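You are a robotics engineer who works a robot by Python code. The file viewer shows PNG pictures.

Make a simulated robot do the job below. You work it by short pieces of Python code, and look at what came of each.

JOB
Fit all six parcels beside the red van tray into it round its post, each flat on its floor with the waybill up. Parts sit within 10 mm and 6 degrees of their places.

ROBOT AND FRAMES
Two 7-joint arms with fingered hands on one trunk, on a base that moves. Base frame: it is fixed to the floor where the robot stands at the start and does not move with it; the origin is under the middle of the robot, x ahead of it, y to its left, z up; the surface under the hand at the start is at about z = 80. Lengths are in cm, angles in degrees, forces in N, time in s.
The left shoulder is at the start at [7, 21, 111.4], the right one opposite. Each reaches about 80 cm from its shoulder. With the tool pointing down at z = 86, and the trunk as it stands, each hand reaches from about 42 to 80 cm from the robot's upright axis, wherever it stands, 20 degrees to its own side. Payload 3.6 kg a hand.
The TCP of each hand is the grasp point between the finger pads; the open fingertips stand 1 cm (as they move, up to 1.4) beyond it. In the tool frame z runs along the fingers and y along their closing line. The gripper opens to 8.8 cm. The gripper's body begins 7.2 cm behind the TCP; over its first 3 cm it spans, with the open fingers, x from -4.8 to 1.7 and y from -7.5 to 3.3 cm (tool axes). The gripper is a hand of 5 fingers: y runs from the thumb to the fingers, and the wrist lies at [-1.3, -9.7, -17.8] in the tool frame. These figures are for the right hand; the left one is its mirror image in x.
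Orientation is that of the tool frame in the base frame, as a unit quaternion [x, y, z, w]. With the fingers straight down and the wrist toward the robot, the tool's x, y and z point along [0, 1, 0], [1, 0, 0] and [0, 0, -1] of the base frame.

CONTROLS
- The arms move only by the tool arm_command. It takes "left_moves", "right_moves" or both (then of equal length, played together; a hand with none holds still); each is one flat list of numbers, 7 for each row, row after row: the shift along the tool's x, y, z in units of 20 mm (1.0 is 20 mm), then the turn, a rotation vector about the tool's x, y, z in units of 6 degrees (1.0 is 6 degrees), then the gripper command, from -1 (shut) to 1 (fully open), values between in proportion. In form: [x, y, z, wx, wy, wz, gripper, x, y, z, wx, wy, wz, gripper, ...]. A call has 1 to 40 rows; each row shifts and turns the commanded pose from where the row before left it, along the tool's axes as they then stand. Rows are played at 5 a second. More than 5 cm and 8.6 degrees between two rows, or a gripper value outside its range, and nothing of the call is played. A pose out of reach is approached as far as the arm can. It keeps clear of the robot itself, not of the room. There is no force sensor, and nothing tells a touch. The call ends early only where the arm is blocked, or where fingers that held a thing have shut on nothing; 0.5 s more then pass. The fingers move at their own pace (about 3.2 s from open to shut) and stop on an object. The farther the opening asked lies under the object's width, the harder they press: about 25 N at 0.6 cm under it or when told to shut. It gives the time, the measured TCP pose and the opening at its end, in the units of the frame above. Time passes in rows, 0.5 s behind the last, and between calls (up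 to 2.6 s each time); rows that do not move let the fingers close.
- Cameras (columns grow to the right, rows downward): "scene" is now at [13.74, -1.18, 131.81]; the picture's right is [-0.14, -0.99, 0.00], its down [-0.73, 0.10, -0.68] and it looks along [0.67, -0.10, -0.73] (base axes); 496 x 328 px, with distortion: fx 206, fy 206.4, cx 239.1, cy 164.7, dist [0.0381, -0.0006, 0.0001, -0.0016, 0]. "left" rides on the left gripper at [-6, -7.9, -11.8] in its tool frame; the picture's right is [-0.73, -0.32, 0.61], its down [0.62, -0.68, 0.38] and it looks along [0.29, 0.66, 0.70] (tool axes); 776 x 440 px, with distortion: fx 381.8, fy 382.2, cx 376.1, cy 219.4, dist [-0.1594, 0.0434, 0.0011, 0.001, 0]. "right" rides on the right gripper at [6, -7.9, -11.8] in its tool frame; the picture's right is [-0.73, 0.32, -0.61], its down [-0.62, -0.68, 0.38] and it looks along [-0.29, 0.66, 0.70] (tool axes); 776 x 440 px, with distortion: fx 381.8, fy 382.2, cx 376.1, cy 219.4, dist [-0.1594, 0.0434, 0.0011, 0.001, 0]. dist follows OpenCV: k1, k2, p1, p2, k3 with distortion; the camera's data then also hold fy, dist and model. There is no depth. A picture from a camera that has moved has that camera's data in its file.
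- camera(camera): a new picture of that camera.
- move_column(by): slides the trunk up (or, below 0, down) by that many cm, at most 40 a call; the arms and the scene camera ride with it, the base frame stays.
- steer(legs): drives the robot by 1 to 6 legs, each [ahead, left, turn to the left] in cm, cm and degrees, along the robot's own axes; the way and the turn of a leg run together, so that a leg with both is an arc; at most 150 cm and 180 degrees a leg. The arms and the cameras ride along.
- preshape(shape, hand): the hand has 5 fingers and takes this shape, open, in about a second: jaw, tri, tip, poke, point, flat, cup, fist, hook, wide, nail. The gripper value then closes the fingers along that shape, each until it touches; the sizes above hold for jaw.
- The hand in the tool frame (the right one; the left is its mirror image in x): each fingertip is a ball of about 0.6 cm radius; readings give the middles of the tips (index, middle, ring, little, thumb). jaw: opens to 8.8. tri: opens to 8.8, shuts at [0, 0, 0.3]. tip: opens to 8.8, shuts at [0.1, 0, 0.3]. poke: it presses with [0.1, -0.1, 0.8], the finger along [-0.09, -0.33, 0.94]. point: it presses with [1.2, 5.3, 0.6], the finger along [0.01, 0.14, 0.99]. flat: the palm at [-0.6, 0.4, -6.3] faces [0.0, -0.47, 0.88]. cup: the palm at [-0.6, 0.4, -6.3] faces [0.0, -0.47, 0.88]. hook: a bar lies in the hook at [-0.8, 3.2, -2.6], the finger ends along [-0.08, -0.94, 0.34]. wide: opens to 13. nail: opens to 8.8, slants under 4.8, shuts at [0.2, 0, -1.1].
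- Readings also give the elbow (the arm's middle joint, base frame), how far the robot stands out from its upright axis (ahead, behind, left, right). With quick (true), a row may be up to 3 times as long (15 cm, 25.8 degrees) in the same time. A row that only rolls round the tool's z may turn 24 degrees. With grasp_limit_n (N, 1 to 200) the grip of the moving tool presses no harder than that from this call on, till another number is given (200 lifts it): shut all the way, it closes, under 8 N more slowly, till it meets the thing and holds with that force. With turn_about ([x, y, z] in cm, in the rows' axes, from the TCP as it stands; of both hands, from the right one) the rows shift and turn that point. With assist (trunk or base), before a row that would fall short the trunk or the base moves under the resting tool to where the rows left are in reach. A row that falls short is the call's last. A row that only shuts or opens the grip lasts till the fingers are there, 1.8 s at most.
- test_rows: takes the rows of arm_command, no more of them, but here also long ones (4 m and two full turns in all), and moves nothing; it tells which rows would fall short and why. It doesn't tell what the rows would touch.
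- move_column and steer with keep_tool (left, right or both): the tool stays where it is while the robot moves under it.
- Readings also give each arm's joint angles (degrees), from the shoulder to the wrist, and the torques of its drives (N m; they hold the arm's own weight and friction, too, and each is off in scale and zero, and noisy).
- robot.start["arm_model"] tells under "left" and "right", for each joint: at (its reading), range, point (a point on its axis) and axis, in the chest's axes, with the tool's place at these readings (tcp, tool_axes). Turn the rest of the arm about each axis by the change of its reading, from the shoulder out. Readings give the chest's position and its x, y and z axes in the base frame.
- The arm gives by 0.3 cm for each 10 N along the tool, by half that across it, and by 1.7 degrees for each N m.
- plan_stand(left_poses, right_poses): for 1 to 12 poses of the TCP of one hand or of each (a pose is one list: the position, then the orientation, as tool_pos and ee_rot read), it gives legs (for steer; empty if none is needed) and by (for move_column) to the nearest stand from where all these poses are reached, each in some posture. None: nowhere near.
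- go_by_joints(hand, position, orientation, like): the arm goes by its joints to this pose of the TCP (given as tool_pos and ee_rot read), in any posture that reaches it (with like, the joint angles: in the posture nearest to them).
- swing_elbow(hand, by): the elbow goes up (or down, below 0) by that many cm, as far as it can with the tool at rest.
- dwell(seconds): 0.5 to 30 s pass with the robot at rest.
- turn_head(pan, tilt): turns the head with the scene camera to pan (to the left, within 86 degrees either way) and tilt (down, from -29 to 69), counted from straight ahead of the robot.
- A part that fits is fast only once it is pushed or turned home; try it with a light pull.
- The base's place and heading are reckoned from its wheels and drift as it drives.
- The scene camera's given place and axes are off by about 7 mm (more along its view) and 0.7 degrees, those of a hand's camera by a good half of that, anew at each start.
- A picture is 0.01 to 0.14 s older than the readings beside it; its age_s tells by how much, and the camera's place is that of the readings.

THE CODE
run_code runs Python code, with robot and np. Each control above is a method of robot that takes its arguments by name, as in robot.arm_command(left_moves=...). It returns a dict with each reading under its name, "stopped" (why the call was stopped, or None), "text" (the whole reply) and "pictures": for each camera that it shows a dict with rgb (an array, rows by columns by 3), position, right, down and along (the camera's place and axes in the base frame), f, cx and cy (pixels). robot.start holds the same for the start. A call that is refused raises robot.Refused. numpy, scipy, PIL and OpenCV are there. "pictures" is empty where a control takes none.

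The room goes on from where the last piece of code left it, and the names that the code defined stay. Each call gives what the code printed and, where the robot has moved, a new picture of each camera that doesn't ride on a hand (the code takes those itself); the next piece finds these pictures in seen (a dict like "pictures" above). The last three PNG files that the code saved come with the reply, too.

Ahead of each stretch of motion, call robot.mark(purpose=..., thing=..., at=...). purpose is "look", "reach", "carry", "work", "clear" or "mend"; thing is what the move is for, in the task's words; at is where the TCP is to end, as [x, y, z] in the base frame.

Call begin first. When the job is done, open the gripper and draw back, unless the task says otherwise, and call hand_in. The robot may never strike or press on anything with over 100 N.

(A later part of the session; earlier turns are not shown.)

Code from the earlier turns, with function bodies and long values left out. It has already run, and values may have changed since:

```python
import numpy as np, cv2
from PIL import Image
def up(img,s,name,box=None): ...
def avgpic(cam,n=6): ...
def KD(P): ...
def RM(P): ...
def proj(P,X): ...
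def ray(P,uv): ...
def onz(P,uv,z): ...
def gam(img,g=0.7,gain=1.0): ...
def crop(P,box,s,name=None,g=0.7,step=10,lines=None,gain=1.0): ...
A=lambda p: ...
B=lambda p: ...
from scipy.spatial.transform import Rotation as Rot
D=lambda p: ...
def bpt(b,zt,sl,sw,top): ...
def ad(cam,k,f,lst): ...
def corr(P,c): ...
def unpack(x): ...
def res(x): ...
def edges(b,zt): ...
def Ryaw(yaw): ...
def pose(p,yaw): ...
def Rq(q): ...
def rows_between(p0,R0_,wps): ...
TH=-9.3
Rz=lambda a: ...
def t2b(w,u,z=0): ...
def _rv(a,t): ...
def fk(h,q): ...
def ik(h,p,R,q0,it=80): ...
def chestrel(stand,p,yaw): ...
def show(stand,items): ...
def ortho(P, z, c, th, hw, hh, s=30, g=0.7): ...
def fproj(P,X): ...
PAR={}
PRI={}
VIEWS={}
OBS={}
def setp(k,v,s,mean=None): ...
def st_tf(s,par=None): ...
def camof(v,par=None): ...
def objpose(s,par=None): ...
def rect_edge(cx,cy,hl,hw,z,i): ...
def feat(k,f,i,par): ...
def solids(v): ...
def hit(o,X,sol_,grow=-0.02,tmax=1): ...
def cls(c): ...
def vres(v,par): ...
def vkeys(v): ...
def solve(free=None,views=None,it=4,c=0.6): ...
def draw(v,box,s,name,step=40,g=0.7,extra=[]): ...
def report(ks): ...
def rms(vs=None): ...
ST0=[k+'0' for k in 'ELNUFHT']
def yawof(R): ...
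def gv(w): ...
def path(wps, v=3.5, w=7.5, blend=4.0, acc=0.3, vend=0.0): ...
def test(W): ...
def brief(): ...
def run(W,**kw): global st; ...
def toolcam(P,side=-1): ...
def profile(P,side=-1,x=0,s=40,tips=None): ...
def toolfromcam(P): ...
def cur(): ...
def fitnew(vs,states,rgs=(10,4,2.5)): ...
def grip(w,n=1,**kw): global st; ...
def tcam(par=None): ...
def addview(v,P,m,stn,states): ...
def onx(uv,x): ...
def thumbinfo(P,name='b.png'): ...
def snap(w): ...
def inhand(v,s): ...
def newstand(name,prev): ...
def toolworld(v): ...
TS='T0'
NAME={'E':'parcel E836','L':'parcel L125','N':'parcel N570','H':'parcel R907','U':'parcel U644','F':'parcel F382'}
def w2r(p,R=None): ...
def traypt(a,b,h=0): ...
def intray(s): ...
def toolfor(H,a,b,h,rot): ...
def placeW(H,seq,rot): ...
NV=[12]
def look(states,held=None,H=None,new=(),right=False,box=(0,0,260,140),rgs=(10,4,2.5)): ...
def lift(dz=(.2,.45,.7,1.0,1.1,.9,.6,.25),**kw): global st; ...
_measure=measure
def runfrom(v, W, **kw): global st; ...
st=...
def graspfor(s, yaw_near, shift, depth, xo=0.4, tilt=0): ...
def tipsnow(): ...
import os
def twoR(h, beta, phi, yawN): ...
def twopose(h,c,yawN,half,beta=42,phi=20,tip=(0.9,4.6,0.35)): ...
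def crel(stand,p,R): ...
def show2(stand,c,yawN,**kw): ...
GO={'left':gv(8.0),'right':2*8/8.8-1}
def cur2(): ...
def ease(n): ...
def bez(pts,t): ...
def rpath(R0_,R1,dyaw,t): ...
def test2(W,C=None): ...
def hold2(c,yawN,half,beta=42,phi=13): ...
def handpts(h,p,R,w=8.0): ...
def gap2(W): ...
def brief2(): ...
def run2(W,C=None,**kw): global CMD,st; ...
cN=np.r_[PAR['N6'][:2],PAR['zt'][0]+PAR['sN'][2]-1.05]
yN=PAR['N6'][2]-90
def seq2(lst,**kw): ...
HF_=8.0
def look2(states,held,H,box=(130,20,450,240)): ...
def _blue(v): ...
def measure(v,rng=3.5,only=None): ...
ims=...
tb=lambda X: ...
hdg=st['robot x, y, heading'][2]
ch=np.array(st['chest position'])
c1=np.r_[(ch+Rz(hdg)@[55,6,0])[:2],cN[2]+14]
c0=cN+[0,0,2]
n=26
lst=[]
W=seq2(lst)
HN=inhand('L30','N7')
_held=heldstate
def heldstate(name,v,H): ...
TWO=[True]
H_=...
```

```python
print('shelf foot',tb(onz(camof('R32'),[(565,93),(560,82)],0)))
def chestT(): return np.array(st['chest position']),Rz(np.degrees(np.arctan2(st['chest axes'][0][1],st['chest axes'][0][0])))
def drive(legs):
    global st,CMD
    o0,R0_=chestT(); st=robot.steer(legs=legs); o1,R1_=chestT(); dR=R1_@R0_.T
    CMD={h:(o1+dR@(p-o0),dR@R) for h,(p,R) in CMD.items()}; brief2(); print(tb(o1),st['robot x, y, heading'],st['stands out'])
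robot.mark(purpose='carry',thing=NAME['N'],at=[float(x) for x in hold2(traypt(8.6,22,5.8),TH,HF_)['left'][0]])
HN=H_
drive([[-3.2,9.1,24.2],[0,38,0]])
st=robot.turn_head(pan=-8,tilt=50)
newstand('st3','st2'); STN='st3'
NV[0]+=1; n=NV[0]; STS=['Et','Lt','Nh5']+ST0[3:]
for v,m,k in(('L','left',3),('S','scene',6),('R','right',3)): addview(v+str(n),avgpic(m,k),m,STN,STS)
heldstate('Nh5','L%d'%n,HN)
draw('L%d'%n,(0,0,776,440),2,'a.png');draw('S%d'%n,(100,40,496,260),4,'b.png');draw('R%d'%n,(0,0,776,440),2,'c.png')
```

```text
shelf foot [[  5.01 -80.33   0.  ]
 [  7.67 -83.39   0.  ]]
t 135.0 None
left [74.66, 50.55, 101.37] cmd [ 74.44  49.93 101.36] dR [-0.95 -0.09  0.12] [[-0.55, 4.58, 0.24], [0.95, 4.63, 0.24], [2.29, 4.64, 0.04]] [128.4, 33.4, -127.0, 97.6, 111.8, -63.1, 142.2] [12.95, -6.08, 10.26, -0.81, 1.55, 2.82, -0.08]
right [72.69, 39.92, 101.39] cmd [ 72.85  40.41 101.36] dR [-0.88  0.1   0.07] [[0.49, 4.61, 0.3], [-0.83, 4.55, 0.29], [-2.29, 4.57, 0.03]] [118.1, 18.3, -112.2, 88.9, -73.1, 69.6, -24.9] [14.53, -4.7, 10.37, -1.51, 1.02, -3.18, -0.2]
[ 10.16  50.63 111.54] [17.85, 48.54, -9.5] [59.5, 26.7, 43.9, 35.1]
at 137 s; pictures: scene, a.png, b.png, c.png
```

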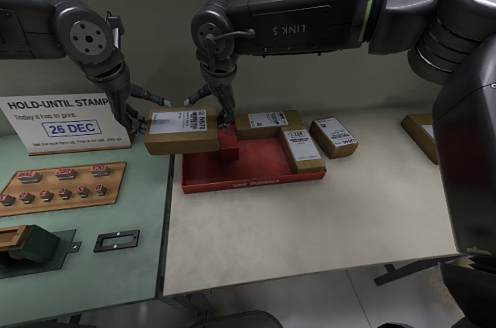

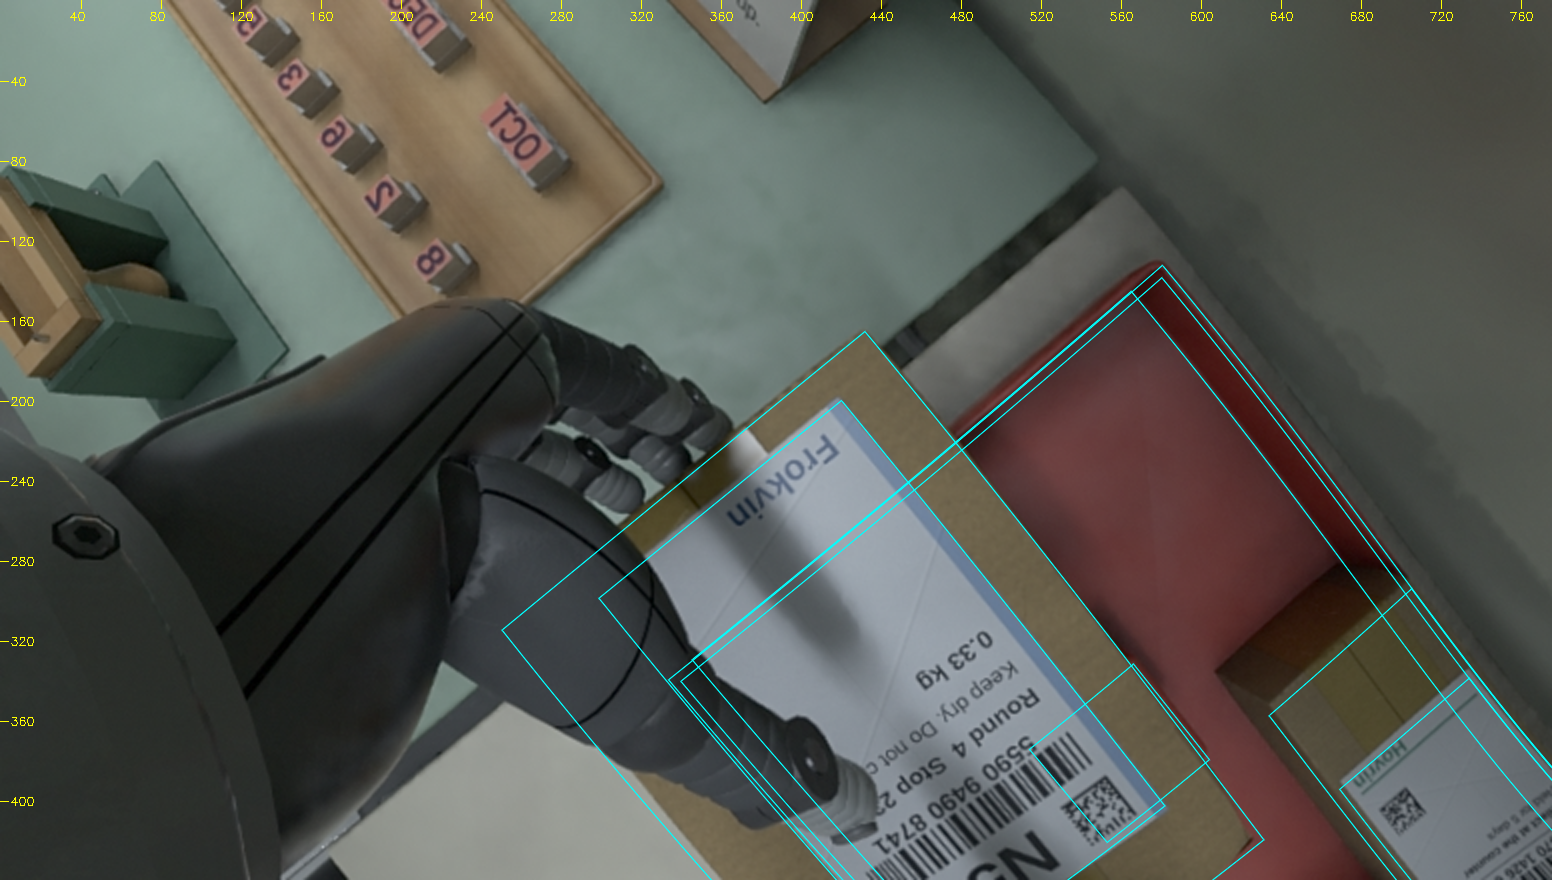

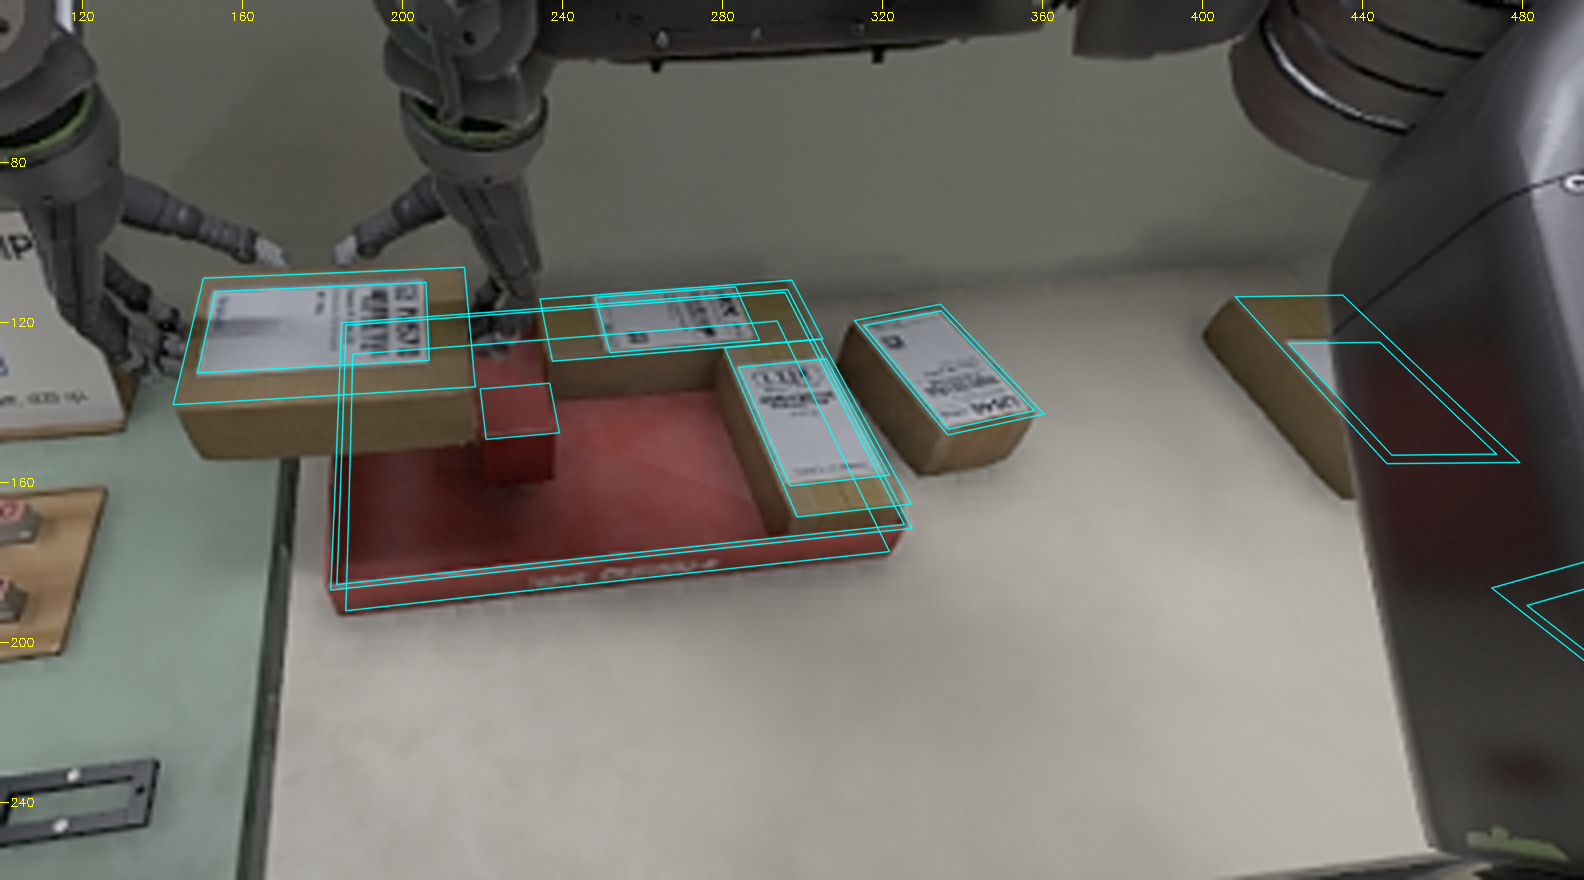

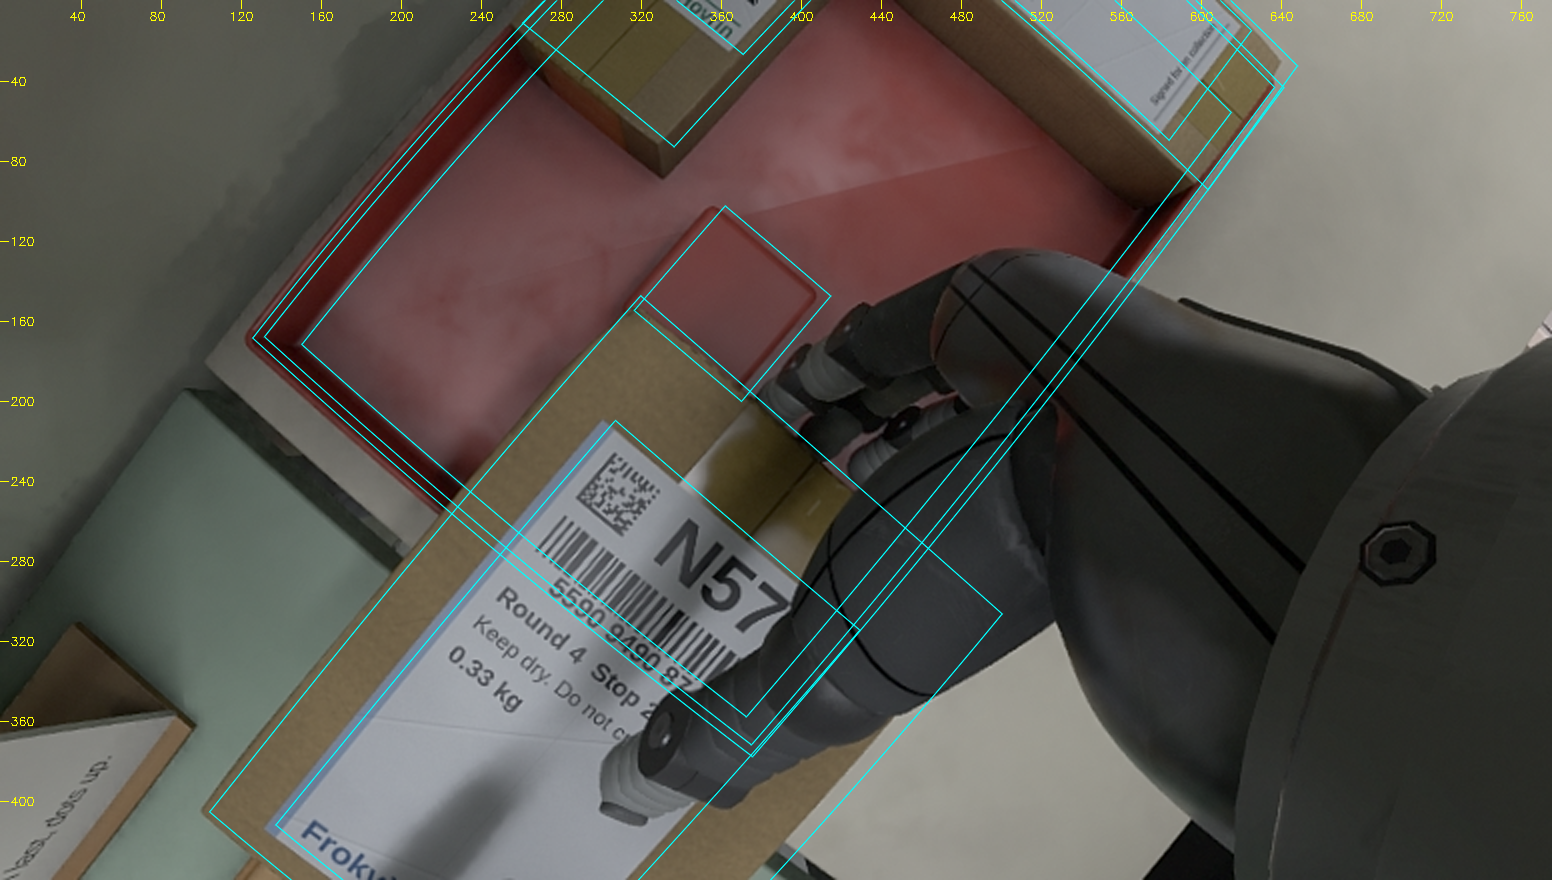

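```python
vs=['L33','S33','R33']; fitnew(vs,['st3','Nh5']+['v'+v for v in vs],(12,6,5,3.5)); HN=inhand('L33','Nh5'); report(['sT','T0','sN']); intray('Et'); intray('Lt'); intray('Nh5')
def topview(v,h,a0,a1,b0,b1,s=30,g=.55,states=True):
    Q=camof(v); aa=a0+(np.arange(int((a1-a0)*s))+.5)/s; bb=b1-(np.arange(int((b1-b0)*s))+.5)/s; A_,B_=np.meshgrid(aa,bb)
    R,t=objpose(TS); X=np.c_[20.5-A_.ravel(),14-B_.ravel(),np.full(A_.size,PAR['sT'][4]+h)]@R.T+t
    p=fproj(Q,X).reshape(A_.shape+(2,)).astype(np.float32); im=cv2.remap(gam(Q['rgb'],g),p[...,0],p[...,1],cv2.INTER_CUBIC)
    px=lambda a,b:(int(round((a-a0)*s)),int(round((b1-b)*s)))
    for a in range(int(np.ceil(a0)),int(a1)+1): cv2.line(im,px(a,b1),px(a,b1-.3),(255,255,0),1); cv2.putText(im,str(a),px(a-.25,b1-.7),0,.35,(255,255,0),1)
    for b in range(int(np.ceil(b0)),int(b1)+1): cv2.line(im,px(a0,b),px(a0+.3,b),(255,255,0),1); cv2.putText(im,str(b),px(a0+.35,b-.1),0,.35,(255,255,0),1)
    for a in np.arange(0,41.1,.5):
        for b in(0,28): cv2.circle(im,px(a,b),1,(0,255,255),-1)
    for b in np.arange(0,28.1,.5):
        for a in(0,41): cv2.circle(im,px(a,b),1,(0,255,255),-1)
    return im
Image.fromarray(np.vstack([np.hstack([topview(v,h,-2,24,12,31) for v in('L33','R33')]) for h in(3.3,5.2)])).save('a.png')
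```

```text
{'L33': (13, 0.18), 'S33': (36, 0.33), 'R33': (14, 0.27)}
st3 [-0.32 -0.07 -0.07] +- [0.08 0.09 0.07]
Nh5 [73.14 45.1  79.78 94.15 -0.75 -0.36] +- [0.07 0.06 0.12 0.05 0.27 0.24]
vL33 [-0.   -0.04  0.02 -0.07 -0.06 -0.01] +- [0.04 0.04 0.04 0.07 0.06 0.06]
vS33 [ 0.03 -0.06  0.05 -0.04  0.1  -0.04] +- [0.05 0.05 0.05 0.05 0.05 0.05]
vR33 [ 0.07  0.07  0.06  0.06 -0.03 -0.07] +- [0.04 0.04 0.04 0.07 0.07 0.06]
top centre in tool [ 0.79 -2.67  5.18] long axis [-0.01  0.75 -0.66] up [-0.21 -0.64 -0.74]
sT [41.56 28.7   3.76  0.43  0.43  6.44  1.05  5.56  6.11] +- [0.04 0.04 0.02 0.03 0.02 0.02 0.02 0.01 0.02]
T0 [76.13 26.53 80.65] +- [0.05 0.04 0.06]
sN [16.48 11.57  4.84  0.81 -0.53] +- [0.04 0.03 0.02 0.02 0.01]
Et centre a,b,h 29.22 23.26 -0.00 yaw -0.05 a [17.5  17.51 40.93 40.94] b [19.03 19.05 27.47 27.49] h [-0. -0. -0. -0.]
Lt centre a,b,h 36.53 9.57 -0.00 yaw -89.39 a [32.2  32.4  40.66 40.86] b [ 0.33  0.42 18.73 18.82] h [-0. -0. -0. -0.]
Nh5 centre a,b,h 2.66 8.03 13.60 yaw -0.87 a [-5.67 -5.49 10.81 10.98] b [ 2.12  2.37 13.69 13.94] h [13.62 13.47 13.73 13.58]
at 137 s; pictures: a.png
```

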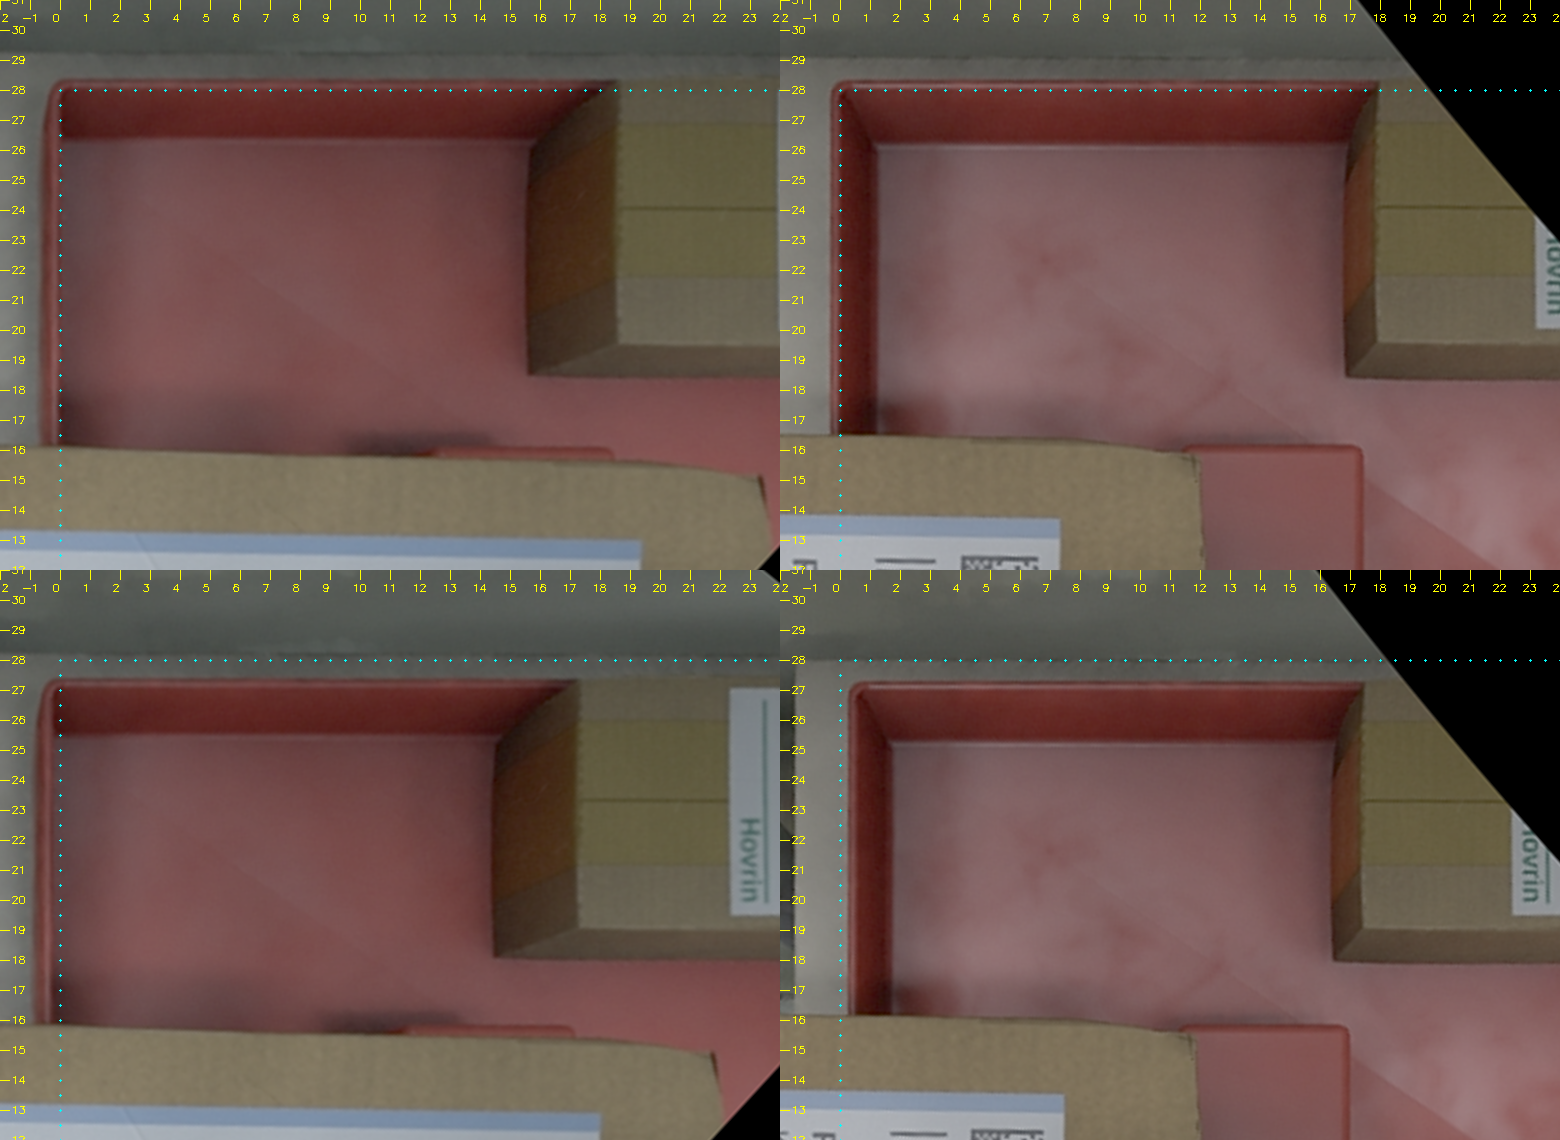

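```python
print(CMD)
print(cur2())
print(GO, HF_)
print(st['text'])
```

```text
{'left': (array([ 74.44,  49.93, 101.36]), array([[-0.96,  0.27,  0.05],
       [ 0.16,  0.71, -0.69],
       [-0.22, -0.65, -0.72]])), 'right': (array([ 72.85,  40.41, 101.36]), array([[ 0.96,  0.03,  0.27],
       [-0.16, -0.76,  0.63],
       [ 0.22, -0.65, -0.72]]))}
{'left': (array([ 74.51,  50.47, 101.31]), array([[-0.96,  0.27,  0.06],
       [ 0.16,  0.72, -0.67],
       [-0.23, -0.64, -0.74]])), 'right': (array([ 72.69,  39.72, 101.18]), array([[ 0.96,  0.02,  0.28],
       [-0.16, -0.77,  0.62],
       [ 0.23, -0.64, -0.73]]))}
{'left': 0.23076923076923084, 'right': 0.8181818181818181} 8.0
t: 136.6
left_tool_pos: [74.65, 50.51, 101.38]
left_ee_rot: [0.117, 0.924, -0.356, 0.079]
left_width: 7.86
left_shape: wide
left_fingertips: [[-0.55, 4.58, 0.24], [0.95, 4.63, 0.24], [2.29, 4.64, 0.04], [3.63, 4.46, -1.52], [0.04, -4.65, 0.18]]
left_joint angles: [128.4, 33.5, -127.0, 97.6, 111.8, -63.1, 142.3]
left_joint torques: [12.83, -6.68, 10.36, -0.63, 1.62, 2.84, -0.09]
left_elbow: [52.62, 78.95, 126.7]
right_tool_pos: [72.69, 39.72, 101.18]
right_ee_rot: [0.93, -0.038, 0.135, -0.339]
right_width: 7.79
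right_shape: jaw
right_fingertips: [[0.49, 4.46, 0.38], [-0.83, 4.55, 0.29], [-2.29, 4.57, 0.03], [-3.62, 4.53, -1.45], [-0.02, -4.78, 0.17]]
right_joint angles: [118.1, 18.3, -112.2, 88.9, -73.1, 69.6, -24.9]
right_joint torques: [14.52, -4.8, 10.53, -1.34, 1.06, -3.3, -0.22]
right_elbow: [46.69, 14.47, 124.63]
trunk travel left (down, up): [-65.1, 28.9]
robot x, y, heading: [17.85, 48.53, -9.5]
stands out: [59.5, 26.7, 43.8, 35.2]
chest position: [18.18, 48.1, 111.52]
chest axes: [[0.9861, -0.166, -0.0037], [0.166, 0.9861, -0.0005], [0.0037, -0.0001, 1.0]]
head pan, tilt: [-8.0, 50.0]
at 137 s; pictures: none, as the robot has not moved
```

```python
for c,n in(('scene','a'),('left','b'),('right','c')):
    P=robot.camera(camera=c)['pictures'][c]
    im=gam(P['rgb'],0.7); s=3 if c=='scene' else 2
    Image.fromarray(cv2.resize(im,None,fx=s,fy=s,interpolation=cv2.INTER_CUBIC)).save(n+'.png')
```

```text
at 137 s; pictures: a.png, b.png, c.png
```

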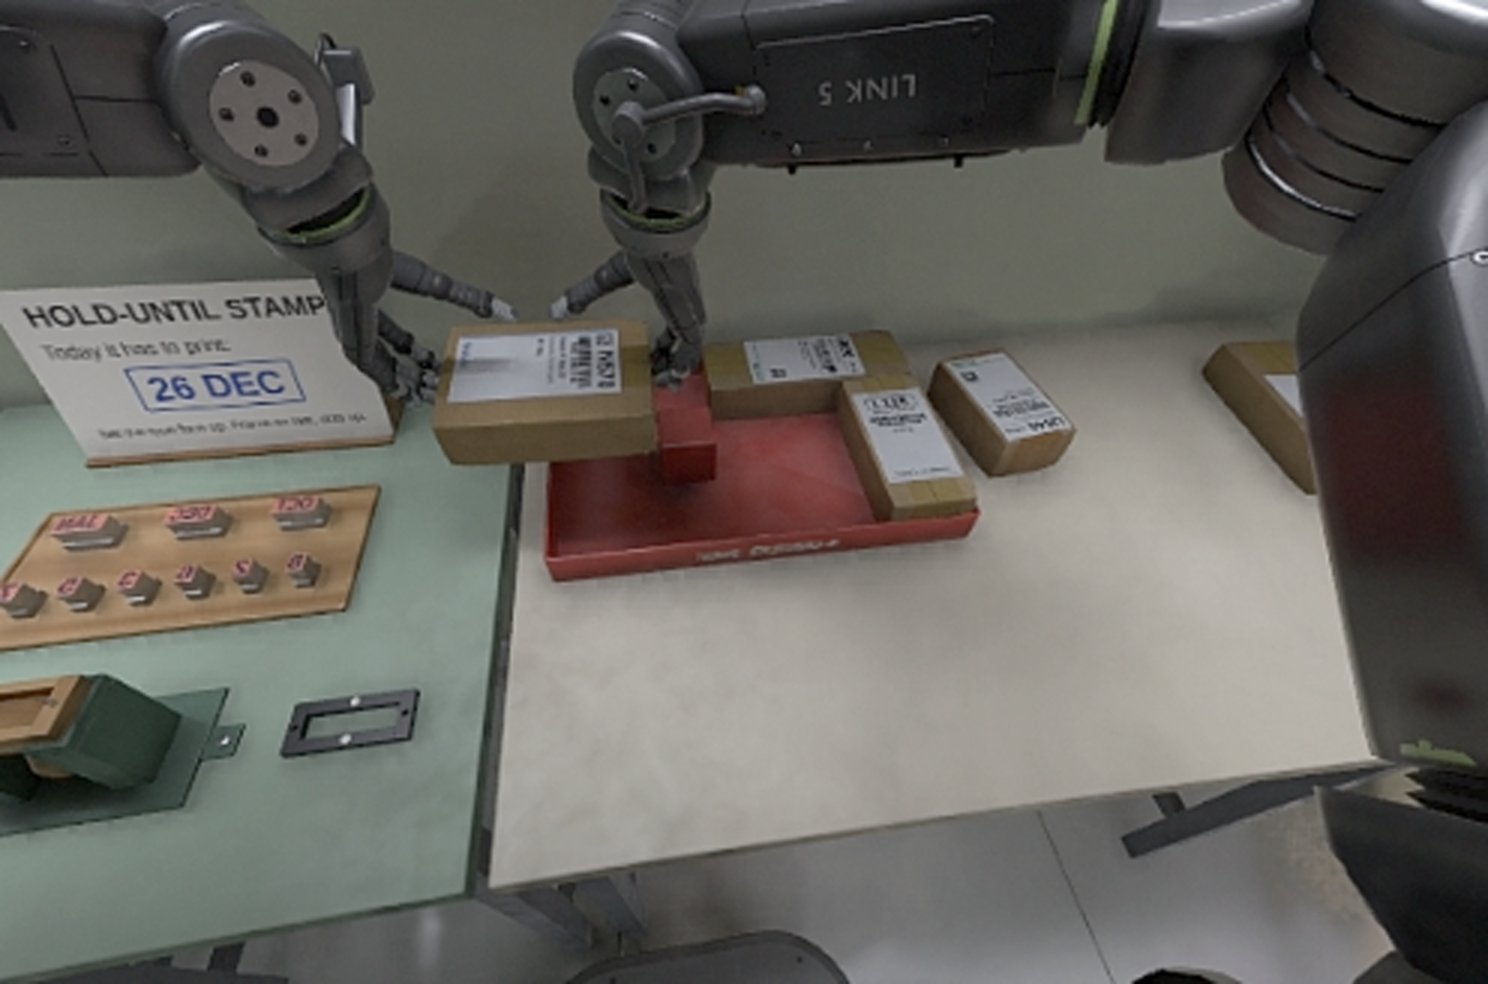

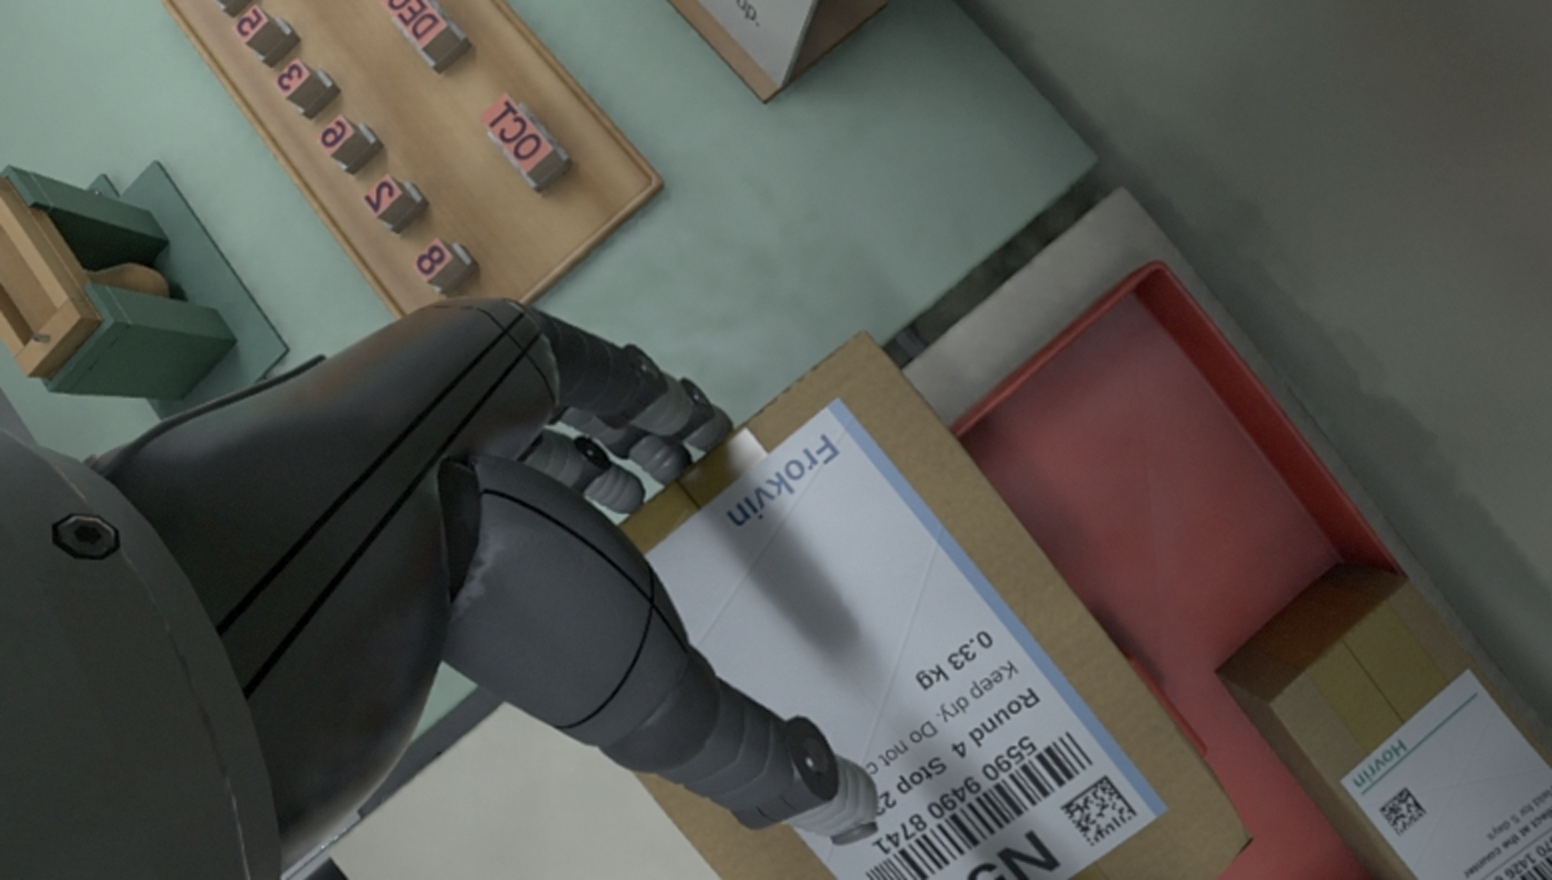

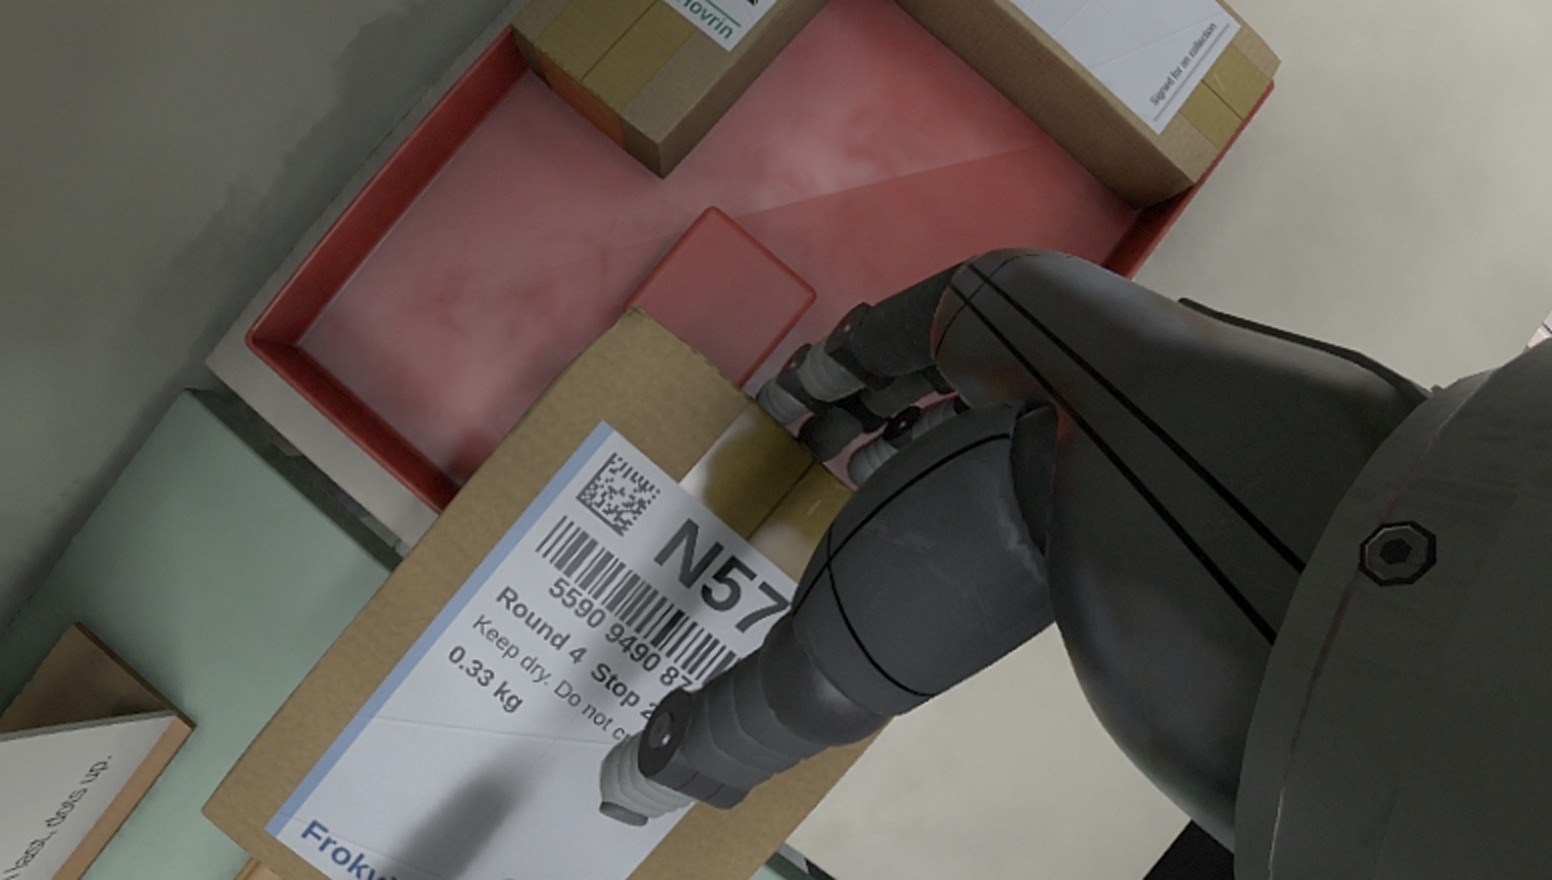

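```python
def rigid2(s,lst,rot,C=None,level=1.0):
    # lst: (a,b,h,frac of the turn, spread); moves both commanded poses rigidly with the held parcel state s
    C=C or CMD; Ro,to=objpose(s); to_r,Ro_r=w2r(to,Ro); Rg=w2r(to,Rz(PAR[TS][2]+rot))[1]
    rv=Rot.from_matrix(Rg@Ro_r.T).as_rotvec()*[level,level,1]; W={h:[] for h in C}
    ax=Ro_r[:,0]*np.sign(Ro_r[:,0]@(C['left'][0]-C['right'][0]))
    for a,b,h,f,sp in lst:
        dR=Rot.from_rotvec(rv*f).as_matrix(); t=w2r(traypt(a,b,h))[0]; sp=np.ones(2)*sp
        for k,sg,d in(('left',1,sp[0]),('right',-1,sp[1])):
            W[k].append((t+dR@(C[k][0]-to_r+sg*d*ax),dR@C[k][1],GO[k]))
    return W
def abh(X):
    R,t=objpose(TS); c=(np.atleast_2d(X)-t)@R; return np.c_[20.5-c[:,0],14-c[:,1],c[:,2]-PAR['sT'][4]]
def r2w(p):
    Rs,t=st_tf(STN); return np.atleast_2d(p)@Rs.T+t
p0=abh(objpose('Nh5')[1])[0]; print(p0)
lst=[(*bez([p0,(7.5,19.5,12.5),(8.62,21.87,9.5),(8.62,21.87,6.5)],t),t,0) for t in ease(13)]
W=rigid2('Nh5',lst,0,level=.6)
print(np.round(np.array(lst),2))
print(test2(W,CMD))
for h in W:
    X,r=handpts(h,*W[h][-1][:2]); print(h); print(np.round(np.c_[abh(r2w(X)),r],1))
# the sign on the next table
Q=camof('S33')
def ray(Q,px):
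    u=cv2.undistortPoints(np.array(px,float).reshape(1,1,2),np.array([[Q['f'],0,Q['cx']],[0,Q.get('fy',Q['f']),Q['cy']],[0,0,1]]),np.array(Q['dist'],float)).ravel(); return RM(Q).T@np.r_[u,1]
def onz(Q,px,z):
    d=ray(Q,px); return Q['position']+d*(z-Q['position'][2])/d[2]
print('sign foot',abh(onz(Q,(395/3,443/3),80.1)))
```

```text
[ 2.66  8.03 13.6 ]
[[ 3.23  9.39 13.46  0.04  0.  ]
 [ 4.   11.2  13.22  0.1   0.  ]
 [ 4.85 13.21 12.87  0.17  0.  ]
 [ 5.71 15.22 12.4   0.26  0.  ]
 [ 6.5  17.05 11.82  0.35  0.  ]
 [ 7.17 18.6  11.13  0.45  0.  ]
 [ 7.7  19.82 10.38  0.55  0.  ]
 [ 8.09 20.7   9.58  0.65  0.  ]
 [ 8.35 21.28  8.79  0.74  0.  ]
 [ 8.51 21.62  8.05  0.83  0.  ]
 [ 8.58 21.79  7.4   0.9   0.  ]
 [ 8.61 21.86  6.87  0.96  0.  ]
 [ 8.62 21.87  6.5   1.    0.  ]]
13 ['every row is in reach']
True
left
[[-0.9 16.5 32.6  6. ]
 [-0.4 17.7 27.3  5. ]
 [-0.  18.5 23.4  4. ]
 [-0.5 19.7 19.6  3. ]
 [-1.9 20.2 15.7  3. ]
 [ 2.  20.8 19.3  2. ]
 [ 5.8 21.2 17.7  0.8]
 [ 7.4 21.5 16.5  0.6]
 [ 0.6 21.9 10.3  2. ]
 [ 1.7 24.8 28.7  2.5]]
right
[[18.1 16.7 32.7  6. ]
 [17.7 17.9 27.4  5. ]
 [17.3 18.7 23.5  4. ]
 [17.7 19.9 19.6  3. ]
 [19.2 20.5 15.8  3. ]
 [15.3 20.9 19.4  2. ]
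 [11.5 21.3 17.7  0.8]
 [ 9.8 21.5 16.5  0.6]
 [16.7 22.1 10.3  2. ]
 [15.4 25.  28.8  2.5]]
sign foot [[-18.03  20.52  -0.45]]
at 137 s; pictures: scene
```

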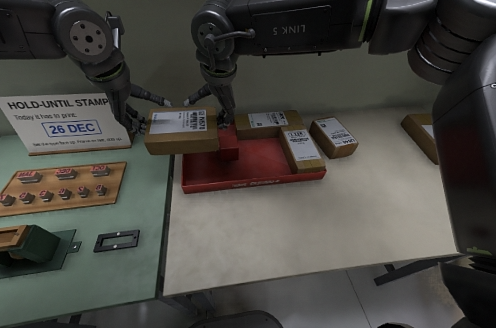

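```python
robot.mark(purpose='carry',thing=NAME['N'],at=[float(x) for x in W['left'][-1][0]-[0,0,4.3]])
run2(W)
S_=['Et','Lt','Nh6']+ST0[3:]
HN=look2(S_,'Nh6',HN,box=(150,60,380,210)); intray('Nh6'); intray('Et')
```

```text
t 139.8 None
left [87.48, 42.5, 94.32] cmd [87.13 41.85 94.24] dR [-1.21 -0.01 -0.07] [[-0.49, 4.52, 0.28], [0.95, 4.63, 0.24], [2.35, 4.71, 0.01]] [103.1, 7.3, -120.8, 43.5, 117.0, -67.7, 121.6] [17.24, -7.96, 7.99, 0.19, 2.28, 1.88, -0.08]
right [85.73, 31.69, 94.36] cmd [85.69 32.31 94.28] dR [-1.25  0.05  0.13] [[0.49, 4.46, 0.38], [-0.9, 4.52, 0.28], [-2.29, 4.57, 0.03]] [99.6, 7.6, -111.0, 42.3, -72.5, 71.4, -58.5] [17.45, -8.16, 7.99, 1.04, 2.3, -1.94, -0.23]
{'L34': (4, 0.11), 'S34': (35, 0.32), 'R34': (16, 0.42)}
Nh6 [85.91 37.02 80.61 87.21 -0.56 -0.04] +- [0.06 0.06 0.13 0.06 0.29 0.28]
vL34 [ 0.01 -0.08  0.03 -0.06  0.01  0.02] +- [0.04 0.04 0.05 0.08 0.08 0.08]
vS34 [ 0.01 -0.03  0.02 -0.04  0.01 -0.02] +- [0.05 0.05 0.05 0.05 0.05 0.05]
vR34 [0.04 0.04 0.09 0.02 0.02 0.04] +- [0.04 0.04 0.04 0.07 0.06 0.06]
top centre in tool [ 0.86 -2.75  5.13] long axis [-0.01  0.76 -0.65] up [-0.21 -0.64 -0.74]
Nh6 centre a,b,h 8.56 21.92 6.65 yaw -0.01 a [ 0.33  0.33 16.8  16.8 ] b [16.13 16.14 27.7  27.71] h [6.7  6.59 6.72 6.6 ]
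Et centre a,b,h 29.21 23.30 0.00 yaw 0.07 a [17.49 17.5  40.93 40.94] b [19.05 19.08 27.51 27.54] h [0. 0. 0. 0.]
at 140 s; pictures: scene, a.png, b.png, c.png
```

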